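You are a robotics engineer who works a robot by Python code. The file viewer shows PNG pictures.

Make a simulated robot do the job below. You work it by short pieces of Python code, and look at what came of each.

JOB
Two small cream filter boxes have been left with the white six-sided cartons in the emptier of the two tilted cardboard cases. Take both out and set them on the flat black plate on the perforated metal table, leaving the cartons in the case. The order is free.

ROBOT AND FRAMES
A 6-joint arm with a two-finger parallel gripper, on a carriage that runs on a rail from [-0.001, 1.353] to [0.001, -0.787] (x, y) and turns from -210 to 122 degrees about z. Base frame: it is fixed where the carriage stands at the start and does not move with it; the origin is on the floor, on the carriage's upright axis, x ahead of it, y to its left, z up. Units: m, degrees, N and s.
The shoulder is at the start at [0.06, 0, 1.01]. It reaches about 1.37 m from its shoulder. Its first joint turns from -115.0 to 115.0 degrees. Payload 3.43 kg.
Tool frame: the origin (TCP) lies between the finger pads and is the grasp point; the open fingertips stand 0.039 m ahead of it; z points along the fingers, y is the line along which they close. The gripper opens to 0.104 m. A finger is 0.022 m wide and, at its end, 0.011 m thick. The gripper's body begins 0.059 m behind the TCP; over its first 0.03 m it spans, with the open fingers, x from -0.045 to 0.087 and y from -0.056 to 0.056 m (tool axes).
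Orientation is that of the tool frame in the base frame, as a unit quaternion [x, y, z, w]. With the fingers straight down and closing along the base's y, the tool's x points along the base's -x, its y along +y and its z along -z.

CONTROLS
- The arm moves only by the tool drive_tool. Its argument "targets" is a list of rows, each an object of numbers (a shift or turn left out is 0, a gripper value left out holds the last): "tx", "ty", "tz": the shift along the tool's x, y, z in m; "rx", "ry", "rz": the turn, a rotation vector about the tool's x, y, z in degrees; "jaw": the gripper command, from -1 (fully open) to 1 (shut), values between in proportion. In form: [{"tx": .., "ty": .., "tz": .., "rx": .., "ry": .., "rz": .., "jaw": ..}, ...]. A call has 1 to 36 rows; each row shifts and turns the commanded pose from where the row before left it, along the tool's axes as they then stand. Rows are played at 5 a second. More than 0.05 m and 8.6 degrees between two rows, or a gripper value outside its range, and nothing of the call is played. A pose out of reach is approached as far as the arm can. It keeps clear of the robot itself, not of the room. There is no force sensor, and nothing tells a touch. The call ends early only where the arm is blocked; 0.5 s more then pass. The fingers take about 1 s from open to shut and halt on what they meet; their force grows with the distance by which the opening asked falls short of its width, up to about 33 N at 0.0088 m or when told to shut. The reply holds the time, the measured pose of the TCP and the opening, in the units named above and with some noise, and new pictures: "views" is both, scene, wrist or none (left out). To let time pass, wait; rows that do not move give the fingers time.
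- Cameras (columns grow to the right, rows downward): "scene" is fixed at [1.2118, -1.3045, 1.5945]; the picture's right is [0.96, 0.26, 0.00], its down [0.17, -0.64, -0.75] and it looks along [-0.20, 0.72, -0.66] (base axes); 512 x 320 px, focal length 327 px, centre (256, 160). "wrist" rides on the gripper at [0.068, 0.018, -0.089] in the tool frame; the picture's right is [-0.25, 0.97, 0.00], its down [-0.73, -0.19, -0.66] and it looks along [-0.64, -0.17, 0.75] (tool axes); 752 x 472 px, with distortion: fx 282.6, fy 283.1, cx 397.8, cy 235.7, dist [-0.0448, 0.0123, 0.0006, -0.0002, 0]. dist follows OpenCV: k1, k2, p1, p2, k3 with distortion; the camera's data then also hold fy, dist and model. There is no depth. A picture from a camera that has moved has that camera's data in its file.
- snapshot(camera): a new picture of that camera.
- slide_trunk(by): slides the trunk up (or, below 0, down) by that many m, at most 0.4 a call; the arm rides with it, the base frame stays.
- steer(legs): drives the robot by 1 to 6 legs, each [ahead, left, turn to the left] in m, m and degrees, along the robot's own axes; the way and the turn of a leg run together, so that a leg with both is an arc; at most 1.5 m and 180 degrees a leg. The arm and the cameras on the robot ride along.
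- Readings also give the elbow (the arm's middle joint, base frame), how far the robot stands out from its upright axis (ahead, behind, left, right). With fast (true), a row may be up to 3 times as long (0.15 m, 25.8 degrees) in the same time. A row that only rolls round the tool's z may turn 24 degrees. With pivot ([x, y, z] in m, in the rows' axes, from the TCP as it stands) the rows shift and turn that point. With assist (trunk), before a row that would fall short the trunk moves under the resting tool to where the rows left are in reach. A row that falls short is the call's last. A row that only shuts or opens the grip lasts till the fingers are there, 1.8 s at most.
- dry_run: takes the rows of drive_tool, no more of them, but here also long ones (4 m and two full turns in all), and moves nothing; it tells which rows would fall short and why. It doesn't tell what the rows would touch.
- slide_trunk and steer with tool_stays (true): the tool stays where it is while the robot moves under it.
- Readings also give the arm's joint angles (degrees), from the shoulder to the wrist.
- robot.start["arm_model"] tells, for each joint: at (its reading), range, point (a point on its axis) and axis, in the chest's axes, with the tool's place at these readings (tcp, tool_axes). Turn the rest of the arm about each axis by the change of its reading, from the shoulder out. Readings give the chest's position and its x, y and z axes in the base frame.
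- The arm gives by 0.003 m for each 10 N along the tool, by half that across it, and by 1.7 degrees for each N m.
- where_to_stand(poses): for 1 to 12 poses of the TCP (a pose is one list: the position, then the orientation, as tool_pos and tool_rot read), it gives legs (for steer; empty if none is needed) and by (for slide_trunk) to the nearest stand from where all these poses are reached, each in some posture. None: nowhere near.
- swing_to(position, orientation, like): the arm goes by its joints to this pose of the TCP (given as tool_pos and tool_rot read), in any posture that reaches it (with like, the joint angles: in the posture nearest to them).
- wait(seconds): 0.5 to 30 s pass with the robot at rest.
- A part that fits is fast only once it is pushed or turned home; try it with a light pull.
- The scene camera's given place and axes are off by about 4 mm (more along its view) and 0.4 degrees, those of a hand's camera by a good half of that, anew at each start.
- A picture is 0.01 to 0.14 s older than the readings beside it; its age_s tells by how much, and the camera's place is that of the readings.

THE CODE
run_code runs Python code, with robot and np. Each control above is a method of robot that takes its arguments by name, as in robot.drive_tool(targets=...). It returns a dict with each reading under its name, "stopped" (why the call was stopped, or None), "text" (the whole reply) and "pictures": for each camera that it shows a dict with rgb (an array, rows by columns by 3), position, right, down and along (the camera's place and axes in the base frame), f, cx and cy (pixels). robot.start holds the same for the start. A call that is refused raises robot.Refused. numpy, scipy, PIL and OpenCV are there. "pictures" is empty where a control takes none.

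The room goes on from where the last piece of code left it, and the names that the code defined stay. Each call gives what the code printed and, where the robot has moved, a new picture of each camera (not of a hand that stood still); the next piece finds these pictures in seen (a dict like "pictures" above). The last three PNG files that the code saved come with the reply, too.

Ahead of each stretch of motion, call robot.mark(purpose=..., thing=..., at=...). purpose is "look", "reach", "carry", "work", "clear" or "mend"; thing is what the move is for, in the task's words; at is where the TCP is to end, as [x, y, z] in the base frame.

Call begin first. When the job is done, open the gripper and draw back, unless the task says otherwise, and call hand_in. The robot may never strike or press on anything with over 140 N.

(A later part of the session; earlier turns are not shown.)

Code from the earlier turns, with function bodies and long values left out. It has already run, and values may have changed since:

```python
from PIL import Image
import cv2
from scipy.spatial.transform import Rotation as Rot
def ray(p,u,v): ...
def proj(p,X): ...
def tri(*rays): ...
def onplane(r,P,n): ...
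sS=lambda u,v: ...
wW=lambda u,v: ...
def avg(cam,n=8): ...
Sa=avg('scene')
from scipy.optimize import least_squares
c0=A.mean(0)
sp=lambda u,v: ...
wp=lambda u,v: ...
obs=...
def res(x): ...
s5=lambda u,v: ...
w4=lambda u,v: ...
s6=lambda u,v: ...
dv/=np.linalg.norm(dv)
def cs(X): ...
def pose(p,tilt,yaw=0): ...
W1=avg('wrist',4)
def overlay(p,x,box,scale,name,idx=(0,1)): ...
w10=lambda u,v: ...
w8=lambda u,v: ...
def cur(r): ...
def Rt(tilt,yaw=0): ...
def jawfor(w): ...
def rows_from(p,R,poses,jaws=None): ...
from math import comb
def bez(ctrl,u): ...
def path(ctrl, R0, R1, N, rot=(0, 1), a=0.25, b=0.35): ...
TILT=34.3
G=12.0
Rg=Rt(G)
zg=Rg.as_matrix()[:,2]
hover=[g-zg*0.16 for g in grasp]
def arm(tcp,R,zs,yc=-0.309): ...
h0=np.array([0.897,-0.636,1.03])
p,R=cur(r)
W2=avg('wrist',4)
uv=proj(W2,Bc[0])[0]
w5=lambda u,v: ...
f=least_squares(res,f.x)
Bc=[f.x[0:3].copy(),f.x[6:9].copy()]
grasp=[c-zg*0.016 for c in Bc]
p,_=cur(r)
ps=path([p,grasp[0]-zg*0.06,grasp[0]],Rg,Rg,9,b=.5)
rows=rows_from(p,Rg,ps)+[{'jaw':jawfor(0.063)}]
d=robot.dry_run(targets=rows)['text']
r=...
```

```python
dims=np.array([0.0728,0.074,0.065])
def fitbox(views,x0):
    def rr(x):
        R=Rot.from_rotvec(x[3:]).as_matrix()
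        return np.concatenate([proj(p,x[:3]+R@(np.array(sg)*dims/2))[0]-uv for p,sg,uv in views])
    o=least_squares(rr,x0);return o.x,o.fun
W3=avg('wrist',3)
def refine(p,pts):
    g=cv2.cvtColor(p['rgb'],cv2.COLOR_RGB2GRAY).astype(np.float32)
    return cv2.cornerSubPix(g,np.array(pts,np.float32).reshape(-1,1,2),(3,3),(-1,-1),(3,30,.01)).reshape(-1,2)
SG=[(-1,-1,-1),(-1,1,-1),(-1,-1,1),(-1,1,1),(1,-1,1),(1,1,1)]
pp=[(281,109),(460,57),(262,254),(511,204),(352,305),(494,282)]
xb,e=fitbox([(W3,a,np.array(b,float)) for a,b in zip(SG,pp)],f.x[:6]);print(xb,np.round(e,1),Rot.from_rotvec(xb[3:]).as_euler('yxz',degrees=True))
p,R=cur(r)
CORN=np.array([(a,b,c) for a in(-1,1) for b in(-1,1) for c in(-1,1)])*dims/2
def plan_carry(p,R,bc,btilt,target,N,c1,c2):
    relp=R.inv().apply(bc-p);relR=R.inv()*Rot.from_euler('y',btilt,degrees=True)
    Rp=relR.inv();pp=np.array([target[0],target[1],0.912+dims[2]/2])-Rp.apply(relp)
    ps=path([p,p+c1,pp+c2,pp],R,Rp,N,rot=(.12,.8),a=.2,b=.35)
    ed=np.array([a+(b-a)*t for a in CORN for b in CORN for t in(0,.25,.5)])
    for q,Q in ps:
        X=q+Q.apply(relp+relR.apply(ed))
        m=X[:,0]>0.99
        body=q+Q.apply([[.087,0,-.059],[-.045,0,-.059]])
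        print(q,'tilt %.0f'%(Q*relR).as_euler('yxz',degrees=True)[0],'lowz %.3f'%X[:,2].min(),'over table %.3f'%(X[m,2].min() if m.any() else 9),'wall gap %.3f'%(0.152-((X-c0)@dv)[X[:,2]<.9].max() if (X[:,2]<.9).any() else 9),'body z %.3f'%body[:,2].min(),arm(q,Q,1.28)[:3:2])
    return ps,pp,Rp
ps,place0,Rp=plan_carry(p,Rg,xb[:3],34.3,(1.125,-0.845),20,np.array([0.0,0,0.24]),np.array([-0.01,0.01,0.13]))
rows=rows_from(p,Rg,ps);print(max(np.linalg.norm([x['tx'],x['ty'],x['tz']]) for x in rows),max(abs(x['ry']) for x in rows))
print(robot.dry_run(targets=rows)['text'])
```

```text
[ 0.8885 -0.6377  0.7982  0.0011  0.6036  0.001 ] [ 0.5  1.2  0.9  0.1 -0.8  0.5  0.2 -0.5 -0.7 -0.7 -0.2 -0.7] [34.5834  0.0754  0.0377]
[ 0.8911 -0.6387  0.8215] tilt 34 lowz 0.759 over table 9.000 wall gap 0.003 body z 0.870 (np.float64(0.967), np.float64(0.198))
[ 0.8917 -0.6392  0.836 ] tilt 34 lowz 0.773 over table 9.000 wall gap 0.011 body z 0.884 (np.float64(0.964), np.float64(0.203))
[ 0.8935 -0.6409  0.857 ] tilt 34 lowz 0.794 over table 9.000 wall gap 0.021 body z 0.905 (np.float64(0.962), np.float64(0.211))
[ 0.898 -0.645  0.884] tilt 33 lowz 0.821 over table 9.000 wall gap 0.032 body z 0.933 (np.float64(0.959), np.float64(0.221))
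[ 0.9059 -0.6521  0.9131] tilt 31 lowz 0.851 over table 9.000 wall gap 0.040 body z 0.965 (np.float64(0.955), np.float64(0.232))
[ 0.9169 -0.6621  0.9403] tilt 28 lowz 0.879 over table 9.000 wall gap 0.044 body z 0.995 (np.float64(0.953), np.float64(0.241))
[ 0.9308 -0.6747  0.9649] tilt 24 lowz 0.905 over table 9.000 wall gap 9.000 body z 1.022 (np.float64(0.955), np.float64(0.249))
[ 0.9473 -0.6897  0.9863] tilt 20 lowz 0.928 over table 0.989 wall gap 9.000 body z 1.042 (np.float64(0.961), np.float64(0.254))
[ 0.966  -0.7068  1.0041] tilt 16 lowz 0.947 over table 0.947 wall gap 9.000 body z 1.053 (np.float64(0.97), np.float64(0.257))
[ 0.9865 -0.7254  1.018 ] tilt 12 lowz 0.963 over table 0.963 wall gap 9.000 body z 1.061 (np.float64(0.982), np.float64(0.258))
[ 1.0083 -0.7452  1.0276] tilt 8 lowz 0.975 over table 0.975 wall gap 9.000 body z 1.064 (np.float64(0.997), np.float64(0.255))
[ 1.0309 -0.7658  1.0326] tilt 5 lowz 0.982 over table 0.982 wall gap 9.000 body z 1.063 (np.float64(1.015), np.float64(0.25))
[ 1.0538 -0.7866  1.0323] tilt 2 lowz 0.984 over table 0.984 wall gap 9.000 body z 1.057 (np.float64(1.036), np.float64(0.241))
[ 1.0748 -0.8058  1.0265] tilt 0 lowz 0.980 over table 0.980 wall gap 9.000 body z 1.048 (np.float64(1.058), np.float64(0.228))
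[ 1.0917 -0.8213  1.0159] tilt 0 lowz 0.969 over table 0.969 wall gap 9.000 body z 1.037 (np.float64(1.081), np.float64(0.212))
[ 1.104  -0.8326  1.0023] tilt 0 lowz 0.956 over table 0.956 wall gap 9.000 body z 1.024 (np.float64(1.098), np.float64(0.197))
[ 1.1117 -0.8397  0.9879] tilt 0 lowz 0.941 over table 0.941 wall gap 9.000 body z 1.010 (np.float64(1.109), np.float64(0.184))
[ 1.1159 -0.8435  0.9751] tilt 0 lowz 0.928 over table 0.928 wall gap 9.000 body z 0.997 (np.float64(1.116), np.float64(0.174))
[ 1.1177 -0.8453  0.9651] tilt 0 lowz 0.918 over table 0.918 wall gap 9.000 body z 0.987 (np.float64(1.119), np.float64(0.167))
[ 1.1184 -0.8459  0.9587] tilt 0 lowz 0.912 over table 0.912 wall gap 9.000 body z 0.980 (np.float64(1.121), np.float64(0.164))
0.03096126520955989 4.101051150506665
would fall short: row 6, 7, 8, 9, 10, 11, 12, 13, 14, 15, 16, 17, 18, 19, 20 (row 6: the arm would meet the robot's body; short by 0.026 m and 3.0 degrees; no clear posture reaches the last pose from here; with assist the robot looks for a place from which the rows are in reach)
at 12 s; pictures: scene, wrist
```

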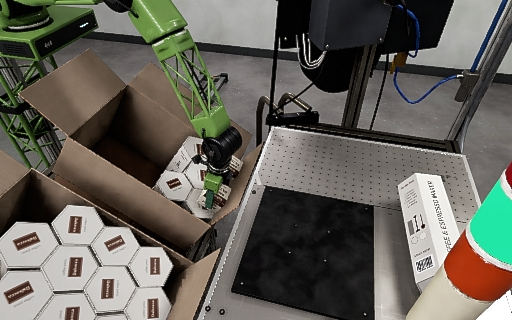

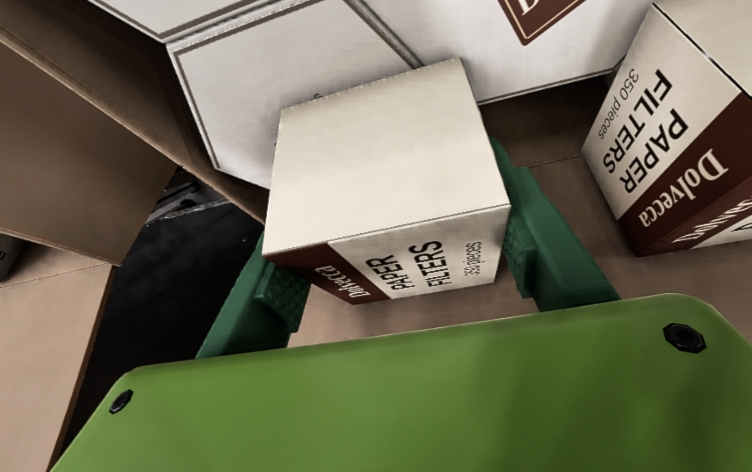

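```python
def probe(*wps):
    rows=rows_from(p,Rg,[(np.array(w[:3]),Rt(*w[3:])) for w in wps])
    t=robot.dry_run(targets=rows)['text'];print(wps,'->',t)
probe((.891,-.6386,1.0,12))
probe((.891,-.6386,1.0,-22))
probe((.891,-.6386,1.0,12),(1.0,-.6386,1.03,0))
probe((.891,-.6386,1.0,12),(.9,-.75,1.03,12))
probe((.891,-.6386,1.0,12),(1.12,-.6386,1.03,-22))
probe((.891,-.6386,1.0,12),(1.12,-.6386,1.03,-22),(1.12,-.72,1.0,-22))
probe((.891,-.6386,1.0,12),(1.12,-.6386,1.03,-22),(1.12,-.845,1.0,-22))
probe((.891,-.6386,1.0,12),(1.12,-.6386,1.03,-22),(1.12,-.6386,.96,-22))
for ps_ in([pose([1.118,-.846,.959],-22.3),pose([.891,-.6386,.814],12)],[pose([1.118,-.846,.959],-22.3),pose([1.118,-.725,.959],-22.3),pose([.891,-.5,.814],12),pose([1.0,-.73,1.03],0)]):
    print(robot.where_to_stand(poses=ps_)['text'])
Sx=avg('scene',3)
Image.fromarray((255*(Sx['rgb'][0:180,0:260]/255.)**0.7).astype(np.uint8)).resize((1560,1080),Image.BICUBIC).save('sc2.png')
```

```text
((0.891, -0.6386, 1.0, 12),) -> every row is in reach
((0.891, -0.6386, 1.0, -22),) -> would fall short: row 1 (row 1: the arm would meet the robot's body; short by 0.133 m and 24.0 degrees; no clear posture reaches the last pose from here; it does with the tool turned by [-14.0, 0.0, -6.0] degrees about the base axes; with assist the robot looks for a place from which the rows are in reach)
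((0.891, -0.6386, 1.0, 12), (1.0, -0.6386, 1.03, 0)) -> every row is in reach
((0.891, -0.6386, 1.0, 12), (0.9, -0.75, 1.03, 12)) -> would fall short: row 2 (row 2: the arm would meet the robot's body; short by 0.101 m and 0.0 degrees; no clear posture reaches the last pose from here; it does with the tool turned by [-29.0, 0.0, 6.0] degrees about the base axes; with assist the robot looks for a place from which the rows are in reach)
((0.891, -0.6386, 1.0, 12), (1.12, -0.6386, 1.03, -22)) -> every row is in reach
((0.891, -0.6386, 1.0, 12), (1.12, -0.6386, 1.03, -22), (1.12, -0.72, 1.0, -22)) -> would fall short: row 3 (row 3: the arm would meet the robot's body; short by 0.028 m and 0.0 degrees; no clear posture reaches the last pose from here; it does with the tool turned by [-14.0, 0.0, -6.0] degrees about the base axes; with assist the robot looks for a place from which the rows are in reach)
((0.891, -0.6386, 1.0, 12), (1.12, -0.6386, 1.03, -22), (1.12, -0.845, 1.0, -22)) -> would fall short: row 3 (row 3: the arm would meet the robot's body; short by 0.154 m and 0.0 degrees; no clear posture reaches the last pose from here; with assist the robot looks for a place from which the rows are in reach)
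((0.891, -0.6386, 1.0, 12), (1.12, -0.6386, 1.03, -22), (1.12, -0.6386, 0.96, -22)) -> every row is in reach
legs: [[0.0005, -0.224, 0.0]]
by: 0.0
legs: [[0.0006, -0.299, 0.0]]
by: 0.0
at 12 s; pictures: scene, wrist, sc2.png
```

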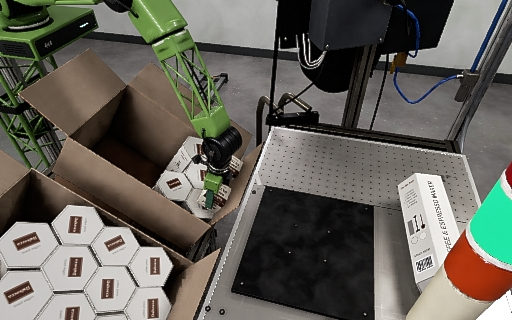

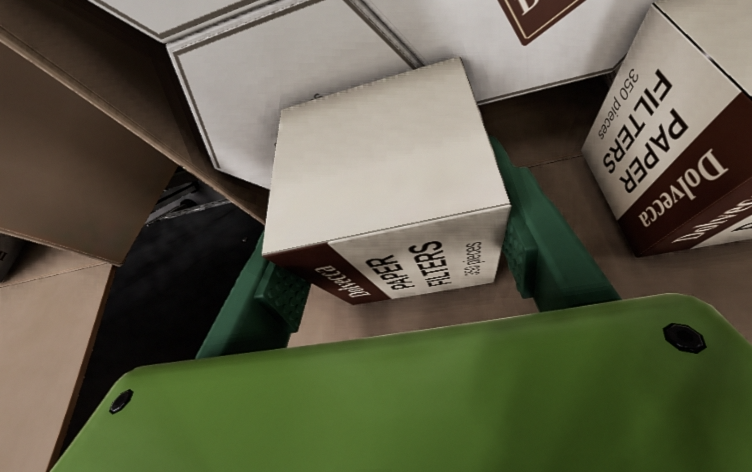

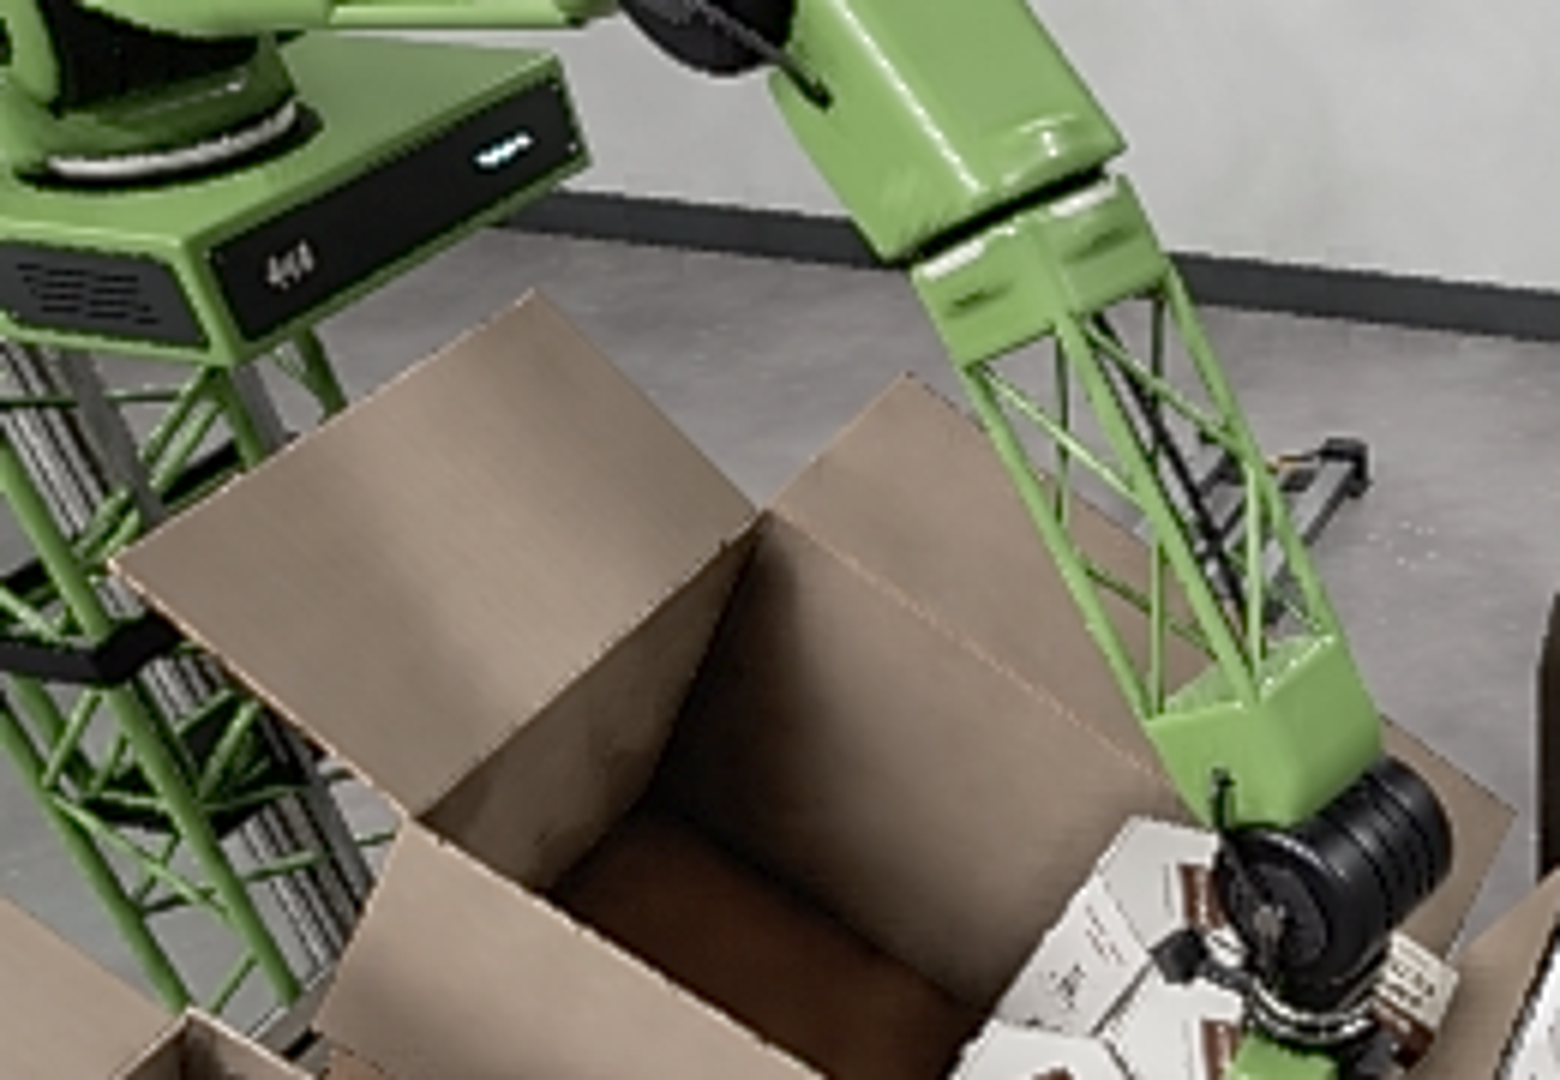

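```python
p,_=cur(r)
relp=Rg.inv().apply(xb[:3]-p);relR=Rg.inv()*Rot.from_euler('y',34.4,degrees=True)
mid=np.array([0.97,-0.638,1.02]);Rm=Rt(-4)
ps=path([p,p+[0,0.001,0.17],mid],Rg,Rm,9,rot=(.2,1))
rows=rows_from(p,Rg,ps);print(max(np.linalg.norm([x['tx'],x['ty'],x['tz']]) for x in rows))
d=robot.dry_run(targets=rows)['text'];print(d)
if 'every row' in d:
    robot.mark(purpose='carry',thing='first cream filter box',at=[1.119,-0.848,0.959])
    r=robot.drive_tool(targets=rows);print(r['text'])
    if r['stopped'] is None and 0.068<r['opening']<0.078:
        r=robot.steer(legs=[[0,-0.21,0]]);print(r['text'])
W4=avg('wrist',3)
Image.fromarray(W4['rgb']).resize((1504,944),Image.BICUBIC).save('wr2.png')
```

```text
0.03462530650970706
every row is in reach
time: 14.3
tool_pos: [0.9703, -0.6379, 1.0202]
tool_rot: [0.001, 0.999, 0.001, 0.034]
opening: 0.074
joint angles: [20.0, 61.8, 0.0, 79.5, 2.4, 35.1, -21.9]
elbow: [0.6504, -0.5274, 1.5649]
joints allow a turn about the tool's z of: [190.0, -150.0]
trunk travel left (down, up): [-0.895, 0.095]
robot x, y, heading: [0.0013, -0.3113, -0.5]
stands out: [1.028, 0.308, 1.893, 0.707]
chest position: [-0.0007, -0.3093, 1.2802]
chest axes: [[1.0, -0.0001, 0.0], [0.0001, 1.0, 0.0], [0.0, 0.0, 1.0]]
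time: 16.5
tool_pos: [0.9699, -0.847, 1.0219]
tool_rot: [0.001, 0.999, 0.001, 0.034]
opening: 0.074
joint angles: [20.0, 61.8, 0.0, 79.5, 2.3, 35.1, -21.8]
elbow: [0.6525, -0.7379, 1.564]
trunk travel left (down, up): [-0.895, 0.095]
robot x, y, heading: [-0.0026, -0.5237, 0.0]
stands out: [1.028, 0.308, 2.104, 0.496]
chest position: [-0.0008, -0.5213, 1.279]
chest axes: [[1.0, -0.0003, 0.0001], [0.0003, 1.0, 0.0], [-0.0001, 0.0, 1.0]]
at 17 s; pictures: scene, wrist, wr2.png
```

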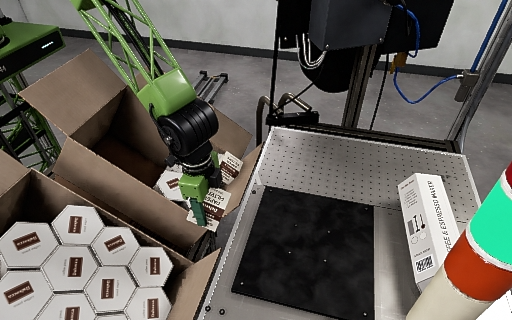

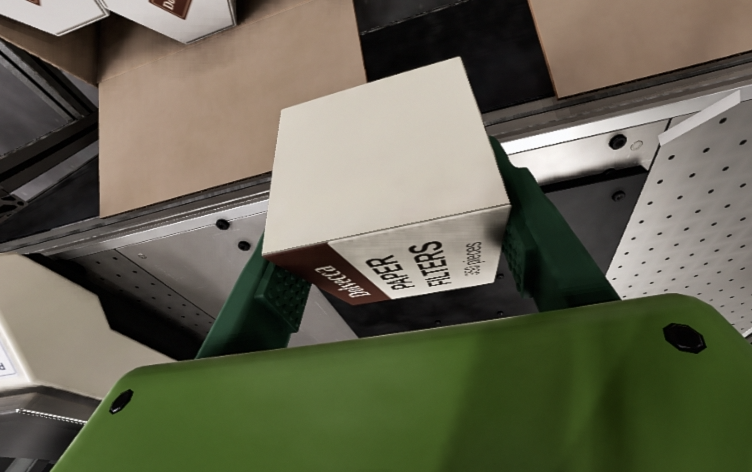

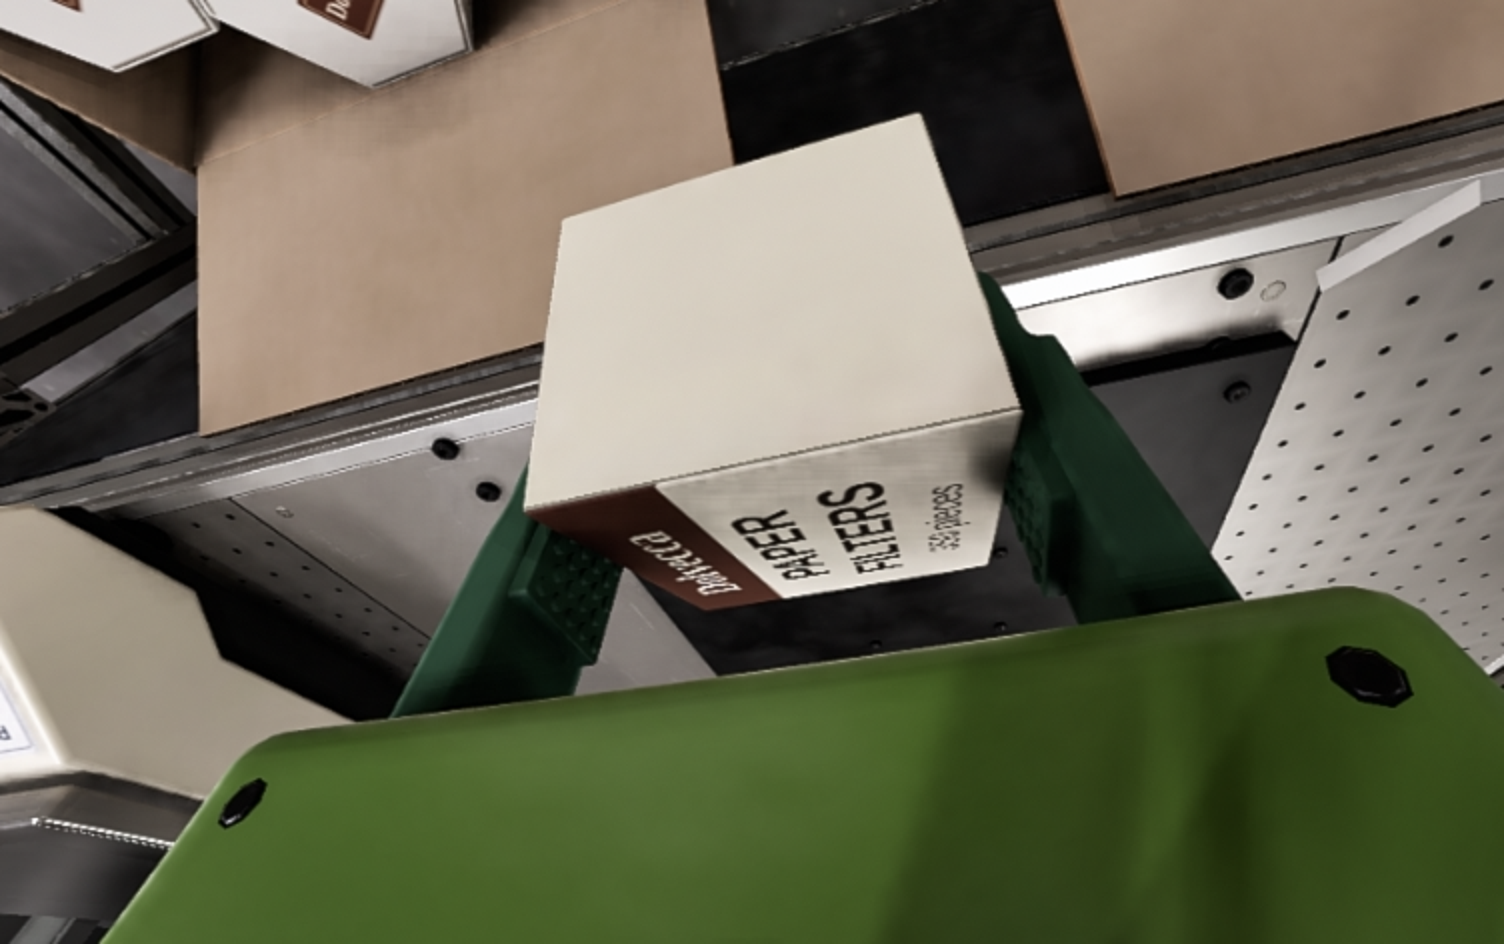

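```python
w2=lambda u,v:ray(W4,u/2-.5,v/2-.5)
print('screwFL',*tri(s5(404,454),w8(1187,463),w2(1237,391)),*tri(w8(1187,463),w2(1237,391)))
print('mid1',*tri(s5(530,626),w8(930,697),w2(1000,553)))
print('mid3',*tri(s5(694,659),w2(1000,628)));print('mid4',*tri(s5(675,803),w2(876,646)))
print('corner',*tri(s5(377,430),w8(1243,402),w2(1297,344)))
p,_=cur(r)
Rp=relR.inv();place0=np.array([1.127,-0.85,0.912+dims[2]/2])-Rp.apply(relp);print(place0,Rp.as_euler('yxz',degrees=True))
ps=path([p,place0+[-0.01,0,0.085],place0],Rm,Rp,10,rot=(0,.7),a=.2,b=.55)
for q,Q in ps:
    X=q+Q.apply(relp+relR.apply(CORN));print(q,'%.3f'%X[:,2].min(),arm(q,Q,1.28,-0.521)[:3:2])
rows=rows_from(p,Rm,ps);print(max(abs(x['ry']) for x in rows))
print(robot.dry_run(targets=rows)['text'])
```

```text
screwFL [ 1.0838 -0.6763  0.9138] [0.0013703242593704377, 0.0009771921648529707, 0.001632808804077491] [ 1.0859 -0.6765  0.9116] [0.000499840387151846, 0.0004998403871518426]
mid1 [ 1.1731 -0.7786  0.9142] [0.002367298227338807, 0.0017754145452968785, 0.001762526524005841]
mid3 [ 1.2564 -0.7793  0.9174] [0.0021242920136655837, 0.0021242920136655533]
mid4 [ 1.256  -0.8628  0.9172] [0.0018609899817204163, 0.0018609899817203224]
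corner [ 1.0648 -0.6575  0.9117] [0.001677680899692958, 0.0014647064496058557, 0.0017522709728429076]
[ 1.1204 -0.8509  0.9587] [157.6   0.   -0. ]
[ 0.9796 -0.8473  1.0233] 0.966 (np.float64(0.959), np.float64(0.262))
[ 1.0009 -0.8479  1.0255] 0.969 (np.float64(0.969), np.float64(0.259))
[ 1.028  -0.8486  1.0263] 0.973 (np.float64(0.98), np.float64(0.255))
[ 1.055  -0.8494  1.0236] 0.973 (np.float64(0.99), np.float64(0.25))
[ 1.0808 -0.85    1.0156] 0.968 (np.float64(1.002), np.float64(0.242))
[ 1.0998 -0.8505  1.0029] 0.956 (np.float64(1.015), np.float64(0.233))
[ 1.1113 -0.8508  0.9882] 0.942 (np.float64(1.027), np.float64(0.224))
[ 1.117  -0.8509  0.9748] 0.928 (np.float64(1.034), np.float64(0.217))
[ 1.1195 -0.8509  0.9648] 0.918 (np.float64(1.038), np.float64(0.213))
[ 1.1204 -0.8509  0.9587] 0.912 (np.float64(1.039), np.float64(0.211))
4.733549807167527
every row is in reach
at 17 s; pictures: scene, wrist
```

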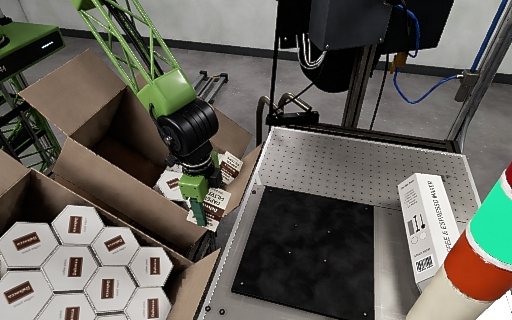

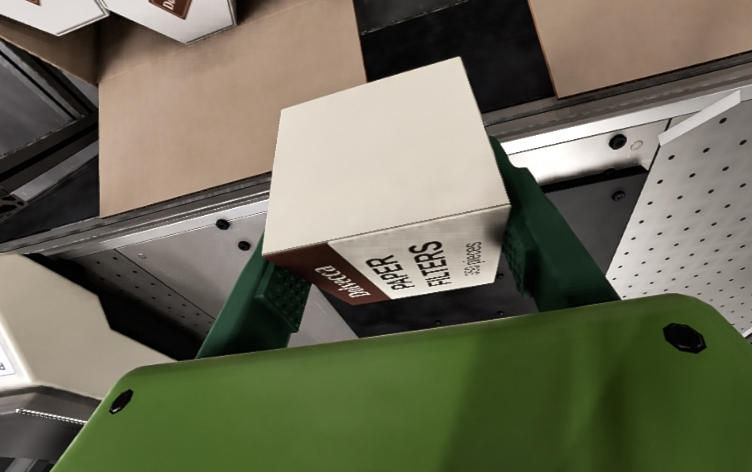

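```python
ZP=0.911
place0=np.array([1.127,-0.85,ZP+dims[2]/2])-Rp.apply(relp)
ps=path([p,place0+[-0.01,0,0.08],place0],Rm,Rp,10,rot=(0,.7),a=.2,b=.55)
rows=rows_from(p,Rm,ps)
robot.mark(purpose='carry',thing='first cream filter box',at=place0.tolist())
r=robot.drive_tool(targets=rows);print(r['text'],place0)
W5=avg('wrist',3);S5=avg('scene',3)
Image.fromarray((255*(W5['rgb']/255.)**0.7).astype(np.uint8)).resize((1504,944),Image.BICUBIC).save('wr2.png')
Image.fromarray(S5['rgb'][170:320,190:390]).resize((1400,1050),Image.BICUBIC).save('sc2.png')
```

```text
time: 18.8
tool_pos: [1.1201, -0.8503, 0.9589]
tool_rot: [0.0, 0.981, -0.001, 0.196]
opening: 0.074
joint angles: [18.6, 72.3, 0.0, 62.1, 17.0, 24.9, -32.8]
elbow: [0.6946, -0.7377, 1.444]
joints allow a turn about the tool's z of: [200.0, -140.0]
trunk travel left (down, up): [-0.895, 0.095]
robot x, y, heading: [-0.0026, -0.524, 0.0]
stands out: [1.144, 0.309, 2.104, 0.496]
chest position: [-0.0012, -0.5215, 1.2791]
chest axes: [[1.0, -0.0003, 0.0004], [0.0003, 1.0, 0.0], [-0.0004, 0.0, 1.0]] [ 1.1204 -0.8509  0.9577]
at 19 s; pictures: scene, wrist, wr2.png, sc2.png
```

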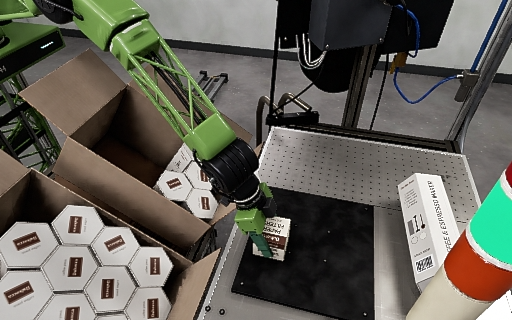

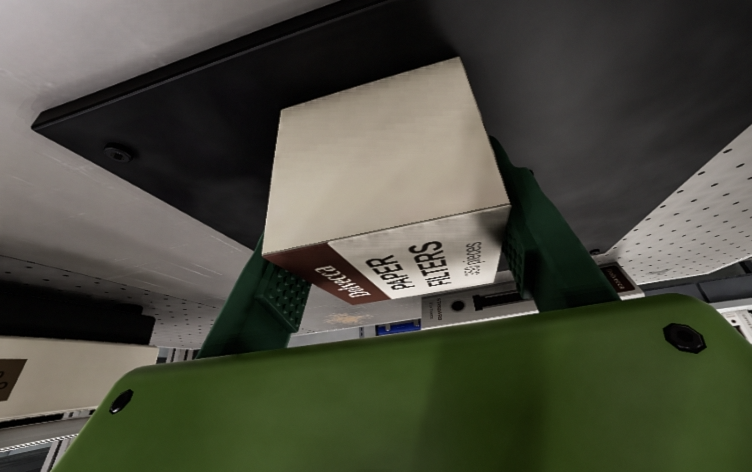

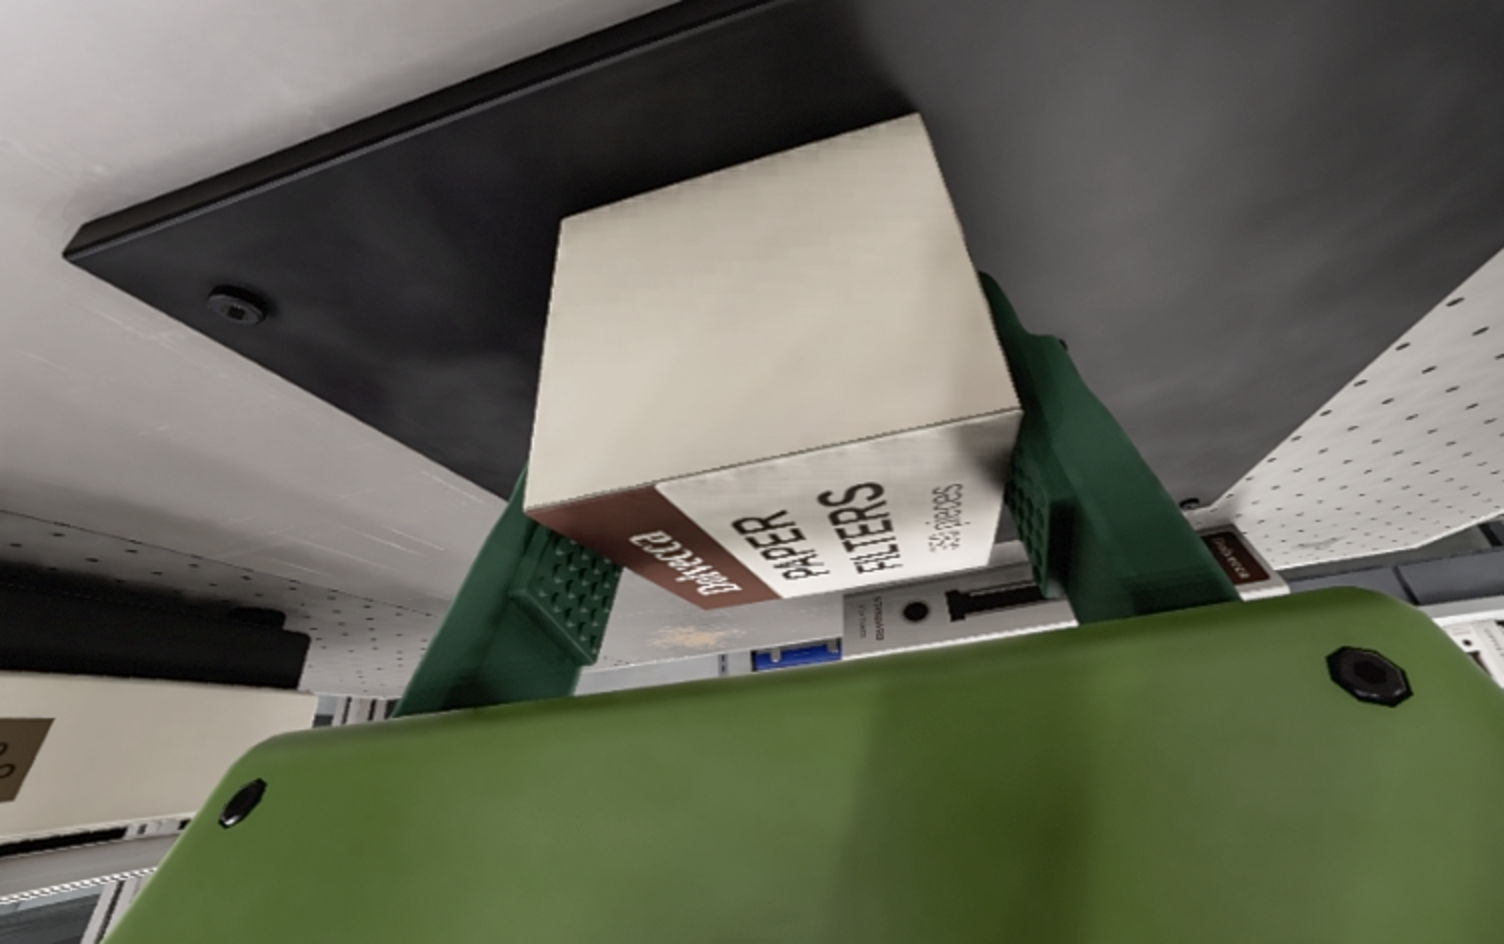

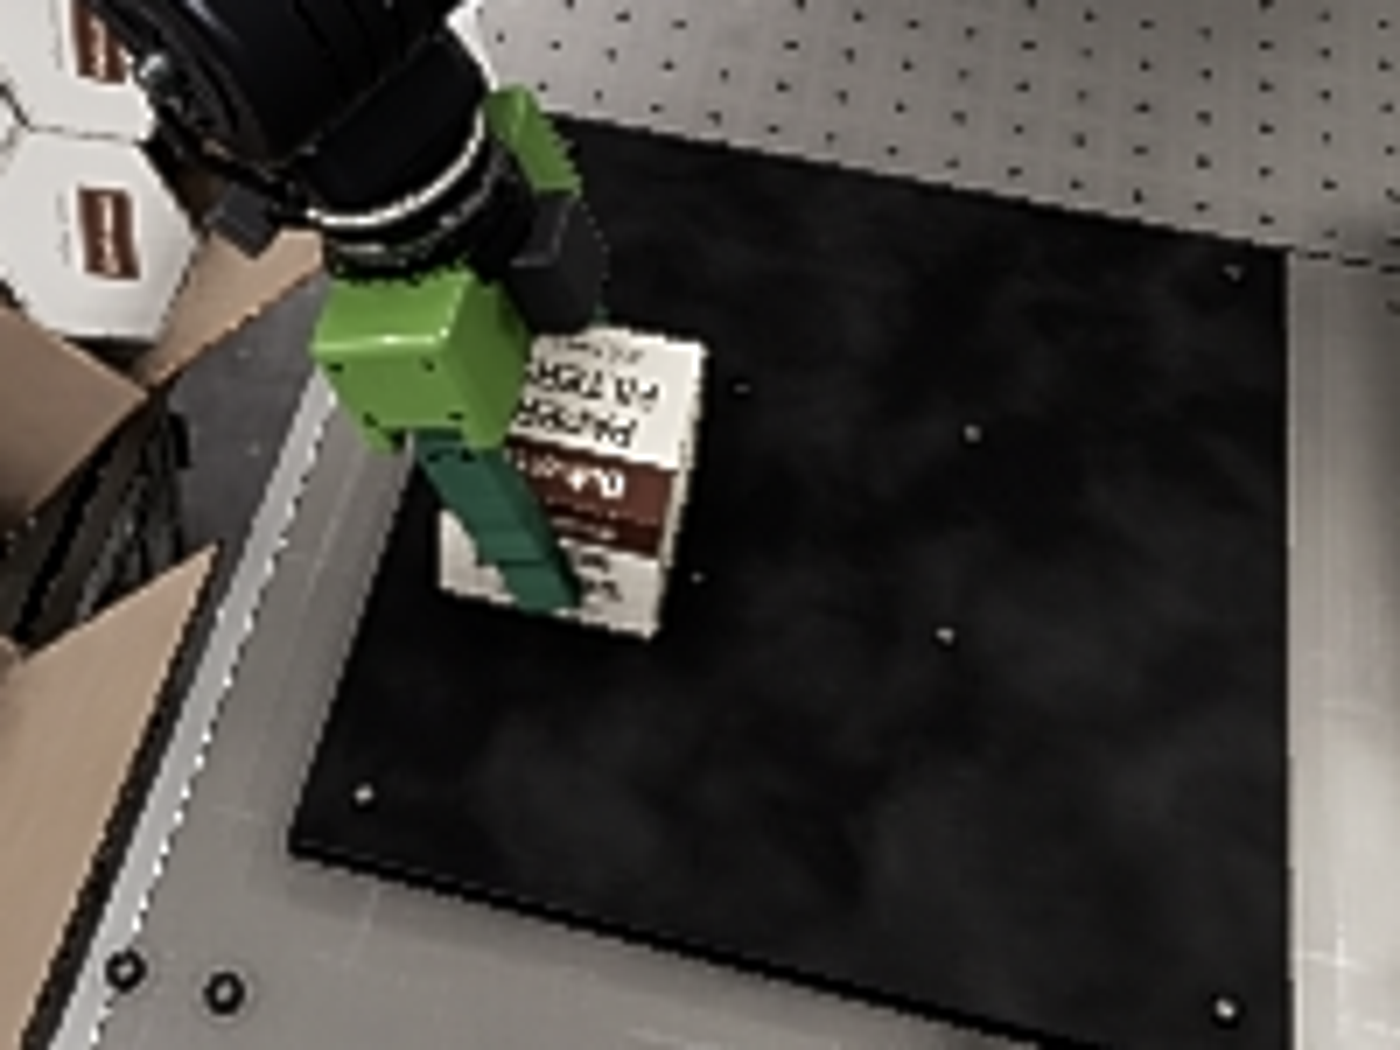

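```python
w25=lambda u,v:ray(W5,u/2-.5,v/2-.5)
print('corner',*tri(w25(63,256),s5(208,945)),*tri(w25(63,256),s5(208,945),w4(338,518)))
print('screw top',*tri(w25(236,311),s5(260,917)))
p,R=cur(r);print('box bottom',(p+R.apply(relp+relR.apply(CORN)))[:,2].min())
zp=Rp.as_matrix()[:,2]
h1=np.array([0.897,-0.5,0.975])
up=p-zp*0.03+[0,0,0.035]
ps1=path([p,p+[-0.02,0,0.15],[1.0,-0.84,1.10],[0.9,-0.5,1.12],h1],Rp,Rg,17,rot=(.15,.85),a=.2,b=.2)
tips=np.array([(a,b,0.039) for a in(-.011,.011) for b in(-.063,-.052,.052,.063)])
for q,Q in ps1:
    T=q+Q.apply(tips);print(q,'tip z %.3f xmax %.3f'%(T[:,2].min(),T[:,0].max()),'wrist',q-Q.as_matrix()[:,2]*.2145,arm(q,Q,1.28,-0.521)[2])
rows=[{'jaw':-1}]+rows_from(p,Rp,ps1);print(max(np.linalg.norm([x.get('tx',0),x.get('ty',0),x.get('tz',0)]) for x in rows))
print(robot.dry_run(targets=rows)['text'])
```

```text
corner [ 1.0665 -0.9831  0.9147] [0.00222883093845174, 0.0022288309384517883] [ 1.0655 -0.9828  0.9119] [0.0030858642772515154, 0.0030487042849338237, 0.003077212916003966]
screw top [ 1.0855 -0.9662  0.9173] [0.0018287011308541746, 0.0018287011308542262]
box bottom 0.9120684425272197
[ 1.1185 -0.8503  0.9695] tip z 0.929 xmax 1.144 wrist [ 1.0368 -0.8503  1.1678] 0.215
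[ 1.1142 -0.8499  0.9894] tip z 0.949 xmax 1.139 wrist [ 1.0325 -0.8499  1.1878] 0.223
[ 1.1044 -0.8475  1.0178] tip z 0.978 xmax 1.129 wrist [ 1.0227 -0.8475  1.2161] 0.236
[ 1.0847 -0.8374  1.0495] tip z 1.009 xmax 1.109 wrist [ 1.0061 -0.8374  1.2491] 0.252
[ 1.0602 -0.8168  1.0712] tip z 1.031 xmax 1.083 wrist [ 0.9908 -0.8168  1.2742] 0.265
[ 1.036  -0.789   1.0833] tip z 1.043 xmax 1.057 wrist [ 0.9787 -0.789   1.29  ] 0.273
[ 1.0139 -0.7576  1.0891] tip z 1.049 xmax 1.032 wrist [ 0.9708 -0.7576  1.2993] 0.278
[ 0.9938 -0.7244  1.0908] tip z 1.051 xmax 1.010 wrist [ 0.9663 -0.7244  1.3036] 0.281
[ 0.9755 -0.6901  1.0894] tip z 1.050 xmax 0.989 wrist [ 0.9641 -0.6901  1.3036] 0.282
[ 0.9586 -0.6553  1.0852] tip z 1.046 xmax 0.969 wrist [ 0.9631 -0.6553  1.2996] 0.281
[ 0.9431 -0.6204  1.078 ] tip z 1.038 xmax 0.951 wrist [ 0.9622 -0.6204  1.2917] 0.28
[ 0.9289 -0.5858  1.0674] tip z 1.027 xmax 0.934 wrist [ 0.9605 -0.5858  1.2795] 0.277
[ 0.9161 -0.5525  1.052 ] tip z 1.012 xmax 0.919 wrist [ 0.9575 -0.5525  1.2625] 0.274
[ 0.9054 -0.5228  1.0294] tip z 0.989 xmax 0.908 wrist [ 0.95   -0.5228  1.2392] 0.269
[ 0.8995 -0.5062  1.0051] tip z 0.965 xmax 0.902 wrist [ 0.9441 -0.5062  1.215 ] 0.264
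[ 0.8974 -0.5007  0.9857] tip z 0.945 xmax 0.900 wrist [ 0.942  -0.5007  1.1955] 0.259
[ 0.897 -0.5    0.975] tip z 0.935 xmax 0.900 wrist [ 0.9416 -0.5     1.1848] 0.256
0.03889247548771174
every row is in reach
at 19 s; pictures: scene, wrist
```

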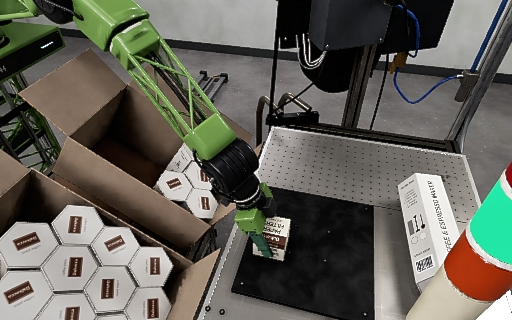

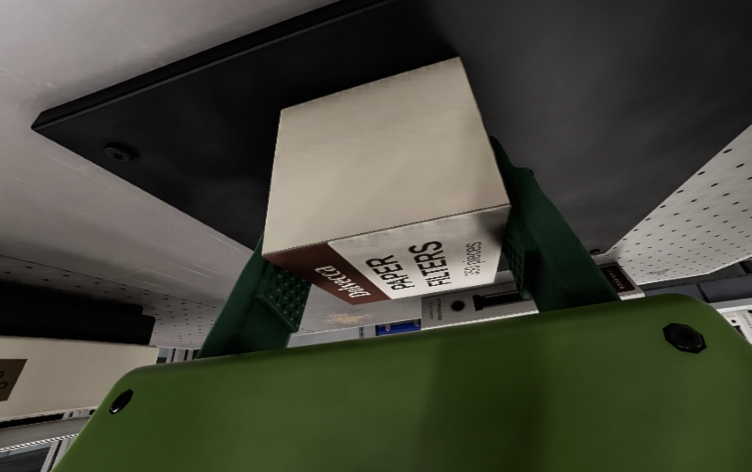

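```python
def path2(segs,R0,R1,N,rot=(0,1),a=.2,b=.3):
    u=np.linspace(0,1,200);C=np.vstack([bez(c,u) for c in segs]);L=np.r_[0,np.cumsum(np.linalg.norm(np.diff(C,axis=0),axis=1)+1e-12)];L/=L[-1]
    t=(np.arange(N)+.5)/N;v=np.minimum(1,np.minimum(t/a,(1-t)/b)*.85+.15);sN=np.cumsum(v)/v.sum()
    w=(R0.inv()*R1).as_rotvec();out=[]
    for x in sN:
        q=np.array([np.interp(x,L,C[:,j]) for j in range(3)])
        h=np.clip((x-rot[0])/(rot[1]-rot[0]),0,1);h=h*h*(3-2*h)*.5+h*.5
        out.append((q,R0*Rot.from_rotvec(w*h)))
    return out
p=np.array(r['tool_pos'])-[0,0,0.0006]
g1=grasp[1];h1=g1+[0.002,0,0.10]
ps1=path2([[p,p+[-0.015,0,0.15],[1.0,-0.84,1.07],[0.89,-0.5,1.07],h1],[h1,g1]],Rp,Rg,22,rot=(.12,.72),a=.18,b=.3)
for q,Q in ps1:
    T=q+Q.apply(tips);print(q,'tip z %.3f'%T[:,2].min(),'wrist',q-Q.as_matrix()[:,2]*.2145)
rows=rows_from(p,Rp,ps1);print(max(np.linalg.norm([x.get('tx',0),x.get('ty',0),x.get('tz',0)]) for x in rows))
d=robot.dry_run(targets=rows)['text'];print(d)
if 'every row' in d:
    robot.mark(purpose='clear',thing='first cream filter box',at=p.tolist())
    r=robot.drive_tool(targets=[{'jaw':-1}]);print(r['tool_pos'],r['opening'],r['stopped'])
    if r['opening']>0.1:
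        robot.mark(purpose='reach',thing='second cream filter box',at=g1.tolist())
        r=robot.drive_tool(targets=rows);print(r['text'])
        if r['stopped'] is None and np.linalg.norm(np.array(r['tool_pos'])-g1)<0.005:
            r=robot.drive_tool(targets=[{'jaw':jawfor(0.063)}]);print(r['text'])
```

```text
[ 1.119  -0.8503  0.9679] tip z 0.928 wrist [ 1.0372 -0.8503  1.1662]
[ 1.1159 -0.85    0.9853] tip z 0.945 wrist [ 1.0341 -0.85    1.1836]
[ 1.1083 -0.8483  1.0098] tip z 0.970 wrist [ 1.0265 -0.8483  1.2081]
[ 1.0912 -0.8404  1.0376] tip z 0.997 wrist [ 1.0107 -0.8404  1.2364]
[ 1.0657 -0.8209  1.0564] tip z 1.016 wrist [ 0.9932 -0.8209  1.2583]
[ 1.0406 -0.7943  1.0638] tip z 1.023 wrist [ 0.9785 -0.7943  1.2691]
[ 1.0178 -0.7645  1.0649] tip z 1.024 wrist [ 0.9684 -0.7645  1.2736]
[ 0.9972 -0.7333  1.0623] tip z 1.022 wrist [ 0.9621 -0.7333  1.2739]
[ 0.9785 -0.7012  1.0571] tip z 1.017 wrist [ 0.9584 -0.7012  1.2707]
[ 0.9613 -0.6687  1.0498] tip z 1.011 wrist [ 0.9564 -0.6687  1.2642]
[ 0.9454 -0.6361  1.0402] tip z 1.001 wrist [ 0.9551 -0.6361  1.2544]
[ 0.9309 -0.6038  1.028 ] tip z 0.988 wrist [ 0.9538 -0.6038  1.2413]
[ 0.9178 -0.5722  1.0126] tip z 0.972 wrist [ 0.9519 -0.5722  1.2243]
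[ 0.9063 -0.5426  0.9926] tip z 0.952 wrist [ 0.949  -0.5426  1.2029]
[ 0.8974 -0.5176  0.9664] tip z 0.926 wrist [ 0.942  -0.5176  1.1762]
[ 0.8926 -0.5025  0.9332] tip z 0.893 wrist [ 0.9372 -0.5025  1.143 ]
[ 0.8919 -0.5002  0.9012] tip z 0.861 wrist [ 0.9365 -0.5002  1.111 ]
[ 0.8914 -0.5002  0.8738] tip z 0.833 wrist [ 0.936  -0.5002  1.0836]
[ 0.8909 -0.5002  0.8513] tip z 0.811 wrist [ 0.9355 -0.5002  1.0611]
[ 0.8906 -0.5002  0.8336] tip z 0.793 wrist [ 0.9352 -0.5002  1.0434]
[ 0.8903 -0.5002  0.8207] tip z 0.780 wrist [ 0.9349 -0.5002  1.0305]
[ 0.8902 -0.5002  0.8127] tip z 0.772 wrist [ 0.9348 -0.5002  1.0225]
0.03750014084643766
every row is in reach
[1.1223, -0.8507, 0.9564] 0.1039 None
time: 24.4
tool_pos: [0.8895, -0.5012, 0.8133]
tool_rot: [-0.001, 0.995, 0.0, -0.104]
opening: 0.1039
joint angles: [-1.3, 72.9, 0.0, 86.8, 0.6, 32.3, 0.6]
elbow: [0.7304, -0.5064, 1.4391]
joints allow a turn about the tool's z of: [170.0, -170.0]
trunk travel left (down, up): [-0.895, 0.095]
robot x, y, heading: [-0.0026, -0.524, 0.0]
stands out: [0.992, 0.308, 2.104, 0.496]
chest position: [-0.0009, -0.5216, 1.279]
chest axes: [[1.0, -0.0002, 0.0001], [0.0002, 1.0, 0.0], [-0.0001, 0.0, 1.0]]
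time: 25.1
tool_pos: [0.8896, -0.5012, 0.8129]
tool_rot: [-0.001, 0.995, 0.0, -0.104]
opening: 0.074
joint angles: [-1.3, 72.9, 0.0, 86.8, 0.6, 32.2, 0.6]
elbow: [0.7304, -0.5064, 1.4391]
joints allow a turn about the tool's z of: [170.0, -170.0]
trunk travel left (down, up): [-0.895, 0.095]
robot x, y, heading: [-0.0026, -0.524, 0.0]
stands out: [0.992, 0.308, 2.104, 0.496]
chest position: [-0.0008, -0.5216, 1.279]
chest axes: [[1.0, -0.0002, 0.0], [0.0002, 1.0, 0.0], [0.0, 0.0, 1.0]]
at 25 s; pictures: scene, wrist
```

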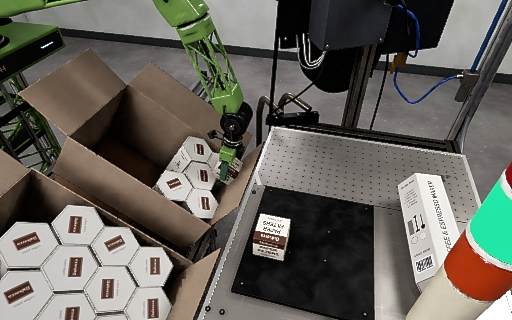

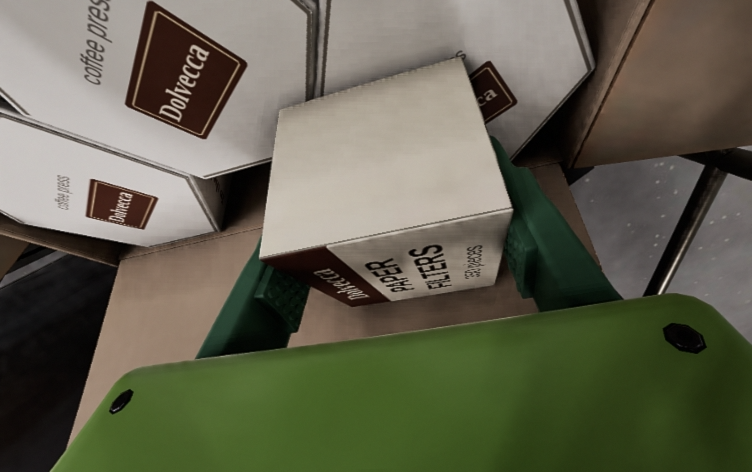

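```python
W6=avg('wrist',3)
pp=[(279,110),(461,55),(259,258),(513,208),(353,307),(496,284)]
xb2,e=fitbox([(W6,a,np.array(b,float)) for a,b in zip(SG,pp)],f.x[6:12]);eul=Rot.from_rotvec(xb2[3:]).as_euler('yxz',degrees=True);print(xb2,np.round(e,1),eul)
p,_=cur(r)
relp=Rg.inv().apply(xb2[:3]-p);relR=Rg.inv()*Rot.from_euler('y',34.9,degrees=True)
Rp2=relR.inv();place1=np.array([1.127,-0.727,0.9122+dims[2]/2])-Rp2.apply(relp);print(place1)
ps=path([p,p+[0,-0.005,0.24],place1+[-0.015,0.01,0.13],place1],Rg,Rp2,17,rot=(.12,.8),a=.2,b=.38)
ed=np.array([a+(b-a)*t for a in CORN for b in CORN for t in(0,.25,.5)]);ok=True
for q,Q in ps:
    X=q+Q.apply(relp+relR.apply(ed));m=X[:,0]>0.99
    lo=X[m,2].min() if m.any() else 9;rim=X[m&(X[:,0]<1.06),2].min() if (m&(X[:,0]<1.06)).any() else 9
    ok&=rim>0.935
    print(q,'low %.3f rim %.3f'%(lo,rim),'wrist',q-Q.as_matrix()[:,2]*.2145)
rows=rows_from(p,Rg,ps);print(max(np.linalg.norm([x['tx'],x['ty'],x['tz']]) for x in rows),max(abs(x['ry']) for x in rows))
d=robot.dry_run(targets=rows)['text'];print(d,ok)
if 'every row' in d and ok and np.abs(e).max()<2.5 and abs(eul[0]-34.9)<1.2:
    robot.mark(purpose='carry',thing='second cream filter box',at=place1.tolist())
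    r=robot.drive_tool(targets=rows);print(r['text'])
```

```text
[ 0.8897 -0.5027  0.7992  0.0112  0.6081  0.0172] [ 0.6  0.9  0.9  0.2 -0.7  0.9 -0.  -0.7 -1.  -0.9  0.1 -0.6] [34.8373  0.8908  0.7365]
[ 1.1191 -0.7255  0.9559]
[ 0.8897 -0.5015  0.8233] low 9.000 rim 9.000 wrist [ 0.9343 -0.5015  1.0331]
[ 0.8908 -0.503   0.8429] low 9.000 rim 9.000 wrist [ 0.9354 -0.503   1.0528]
[ 0.8943 -0.507   0.8716] low 9.000 rim 9.000 wrist [ 0.9387 -0.507   1.0815]
[ 0.9027 -0.5159  0.9072] low 9.000 rim 9.000 wrist [ 0.9372 -0.5159  1.1189]
[ 0.9155 -0.529   0.94  ] low 9.000 rim 9.000 wrist [ 0.9362 -0.529   1.1535]
[ 0.9325 -0.5461  0.969 ] low 9.000 rim 9.000 wrist [ 0.9365 -0.5461  1.1834]
[ 0.953  -0.5665  0.993 ] low 0.968 rim 0.968 wrist [ 0.9388 -0.5665  1.207 ]
[ 0.9763 -0.5895  1.0116] low 0.958 rim 0.958 wrist [ 0.9436 -0.5895  1.2236]
[ 1.0016 -0.6143  1.0242] low 0.974 rim 0.974 wrist [ 0.9514 -0.6143  1.2328]
[ 1.0282 -0.6401  1.0305] low 0.983 rim 0.985 wrist [ 0.9627 -0.6401  1.2348]
[ 1.0552 -0.6662  1.0295] low 0.985 rim 0.986 wrist [ 0.9777 -0.6662  1.2295]
[ 1.0782 -0.6882  1.0214] low 0.978 rim 0.978 wrist [ 0.9948 -0.6882  1.219 ]
[ 1.096  -0.7049  1.008 ] low 0.964 rim 9.000 wrist [ 1.0126 -0.7049  1.2056]
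[ 1.108  -0.716   0.9919] low 0.948 rim 9.000 wrist [ 1.0245 -0.716   1.1895]
[ 1.1147 -0.7219  0.9763] low 0.933 rim 9.000 wrist [ 1.0313 -0.7219  1.1739]
[ 1.1179 -0.7246  0.9639] low 0.920 rim 9.000 wrist [ 1.0344 -0.7246  1.1615]
[ 1.1191 -0.7255  0.9559] low 0.912 rim 9.000 wrist [ 1.0356 -0.7255  1.1535]
0.037621525282613054 4.977636106452457
every row is in reach True
time: 28.9
tool_pos: [1.12, -0.7254, 0.9574]
tool_rot: [0.0, 0.98, -0.002, 0.198]
opening: 0.074
joint angles: [11.8, 69.9, 0.0, 69.6, 13.9, 18.6, -24.0]
elbow: [0.7086, -0.6578, 1.4757]
joints allow a turn about the tool's z of: [190.0, -150.0]
trunk travel left (down, up): [-0.895, 0.095]
robot x, y, heading: [-0.0026, -0.5239, 0.0]
stands out: [1.144, 0.309, 2.104, 0.496]
chest position: [-0.0011, -0.5215, 1.2792]
chest axes: [[1.0, -0.0002, 0.0003], [0.0002, 1.0, -0.0001], [-0.0003, 0.0001, 1.0]]
at 29 s; pictures: scene, wrist
```

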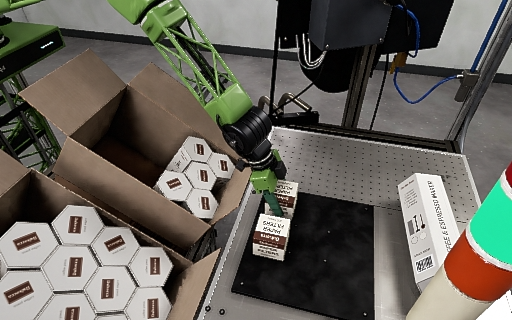

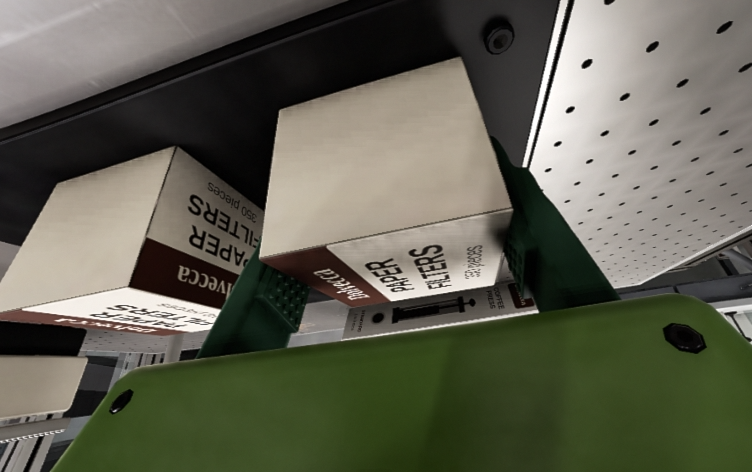

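```python
p=np.array(r['tool_pos']);end=p+[-0.08,0,0.125]
ps=path([p,p+[-0.02,0,0.07],end],Rp2,Rp2,6,a=.35,b=.35)
rows=[{'jaw':-1}]+rows_from(p,Rp2,ps)
d=robot.dry_run(targets=rows)['text'];print(d)
if 'every row' in d:
    robot.mark(purpose='clear',thing='second cream filter box',at=end.tolist())
    r=robot.drive_tool(targets=rows);print(r['text'])
S7=avg('scene',4)
a=Image.fromarray(Sa['rgb'][110:320,130:390]).resize((780,630),Image.BICUBIC);b=Image.fromarray(S7['rgb'][110:320,130:390]).resize((780,630),Image.BICUBIC)
im=Image.new('RGB',(1560,630));im.paste(a,(0,0));im.paste(b,(780,0));im.save('sc2.png')
df=np.abs(S7['rgb'].astype(int)-Sa['rgb'].astype(int)).max(2)
Image.fromarray(np.clip(df*4,0,255).astype(np.uint8)).resize((1024,640)).save('sc.png')
```

```text
every row is in reach
time: 31.3
tool_pos: [1.04, -0.7247, 1.079]
tool_rot: [0.0, 0.98, -0.002, 0.198]
opening: 0.1039
joint angles: [12.8, 57.1, 0.0, 85.8, 18.3, 15.4, -29.4]
elbow: [0.648, -0.6534, 1.615]
joints allow a turn about the tool's z of: [200.0, -140.0]
trunk travel left (down, up): [-0.895, 0.095]
robot x, y, heading: [-0.0026, -0.524, 0.0]
stands out: [1.066, 0.308, 2.104, 0.496]
chest position: [-0.0006, -0.5216, 1.279]
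chest axes: [[1.0, -0.0002, -0.0002], [0.0002, 1.0, 0.0], [0.0002, 0.0, 1.0]]
at 31 s; pictures: scene, wrist, sc2.png, sc.png
```

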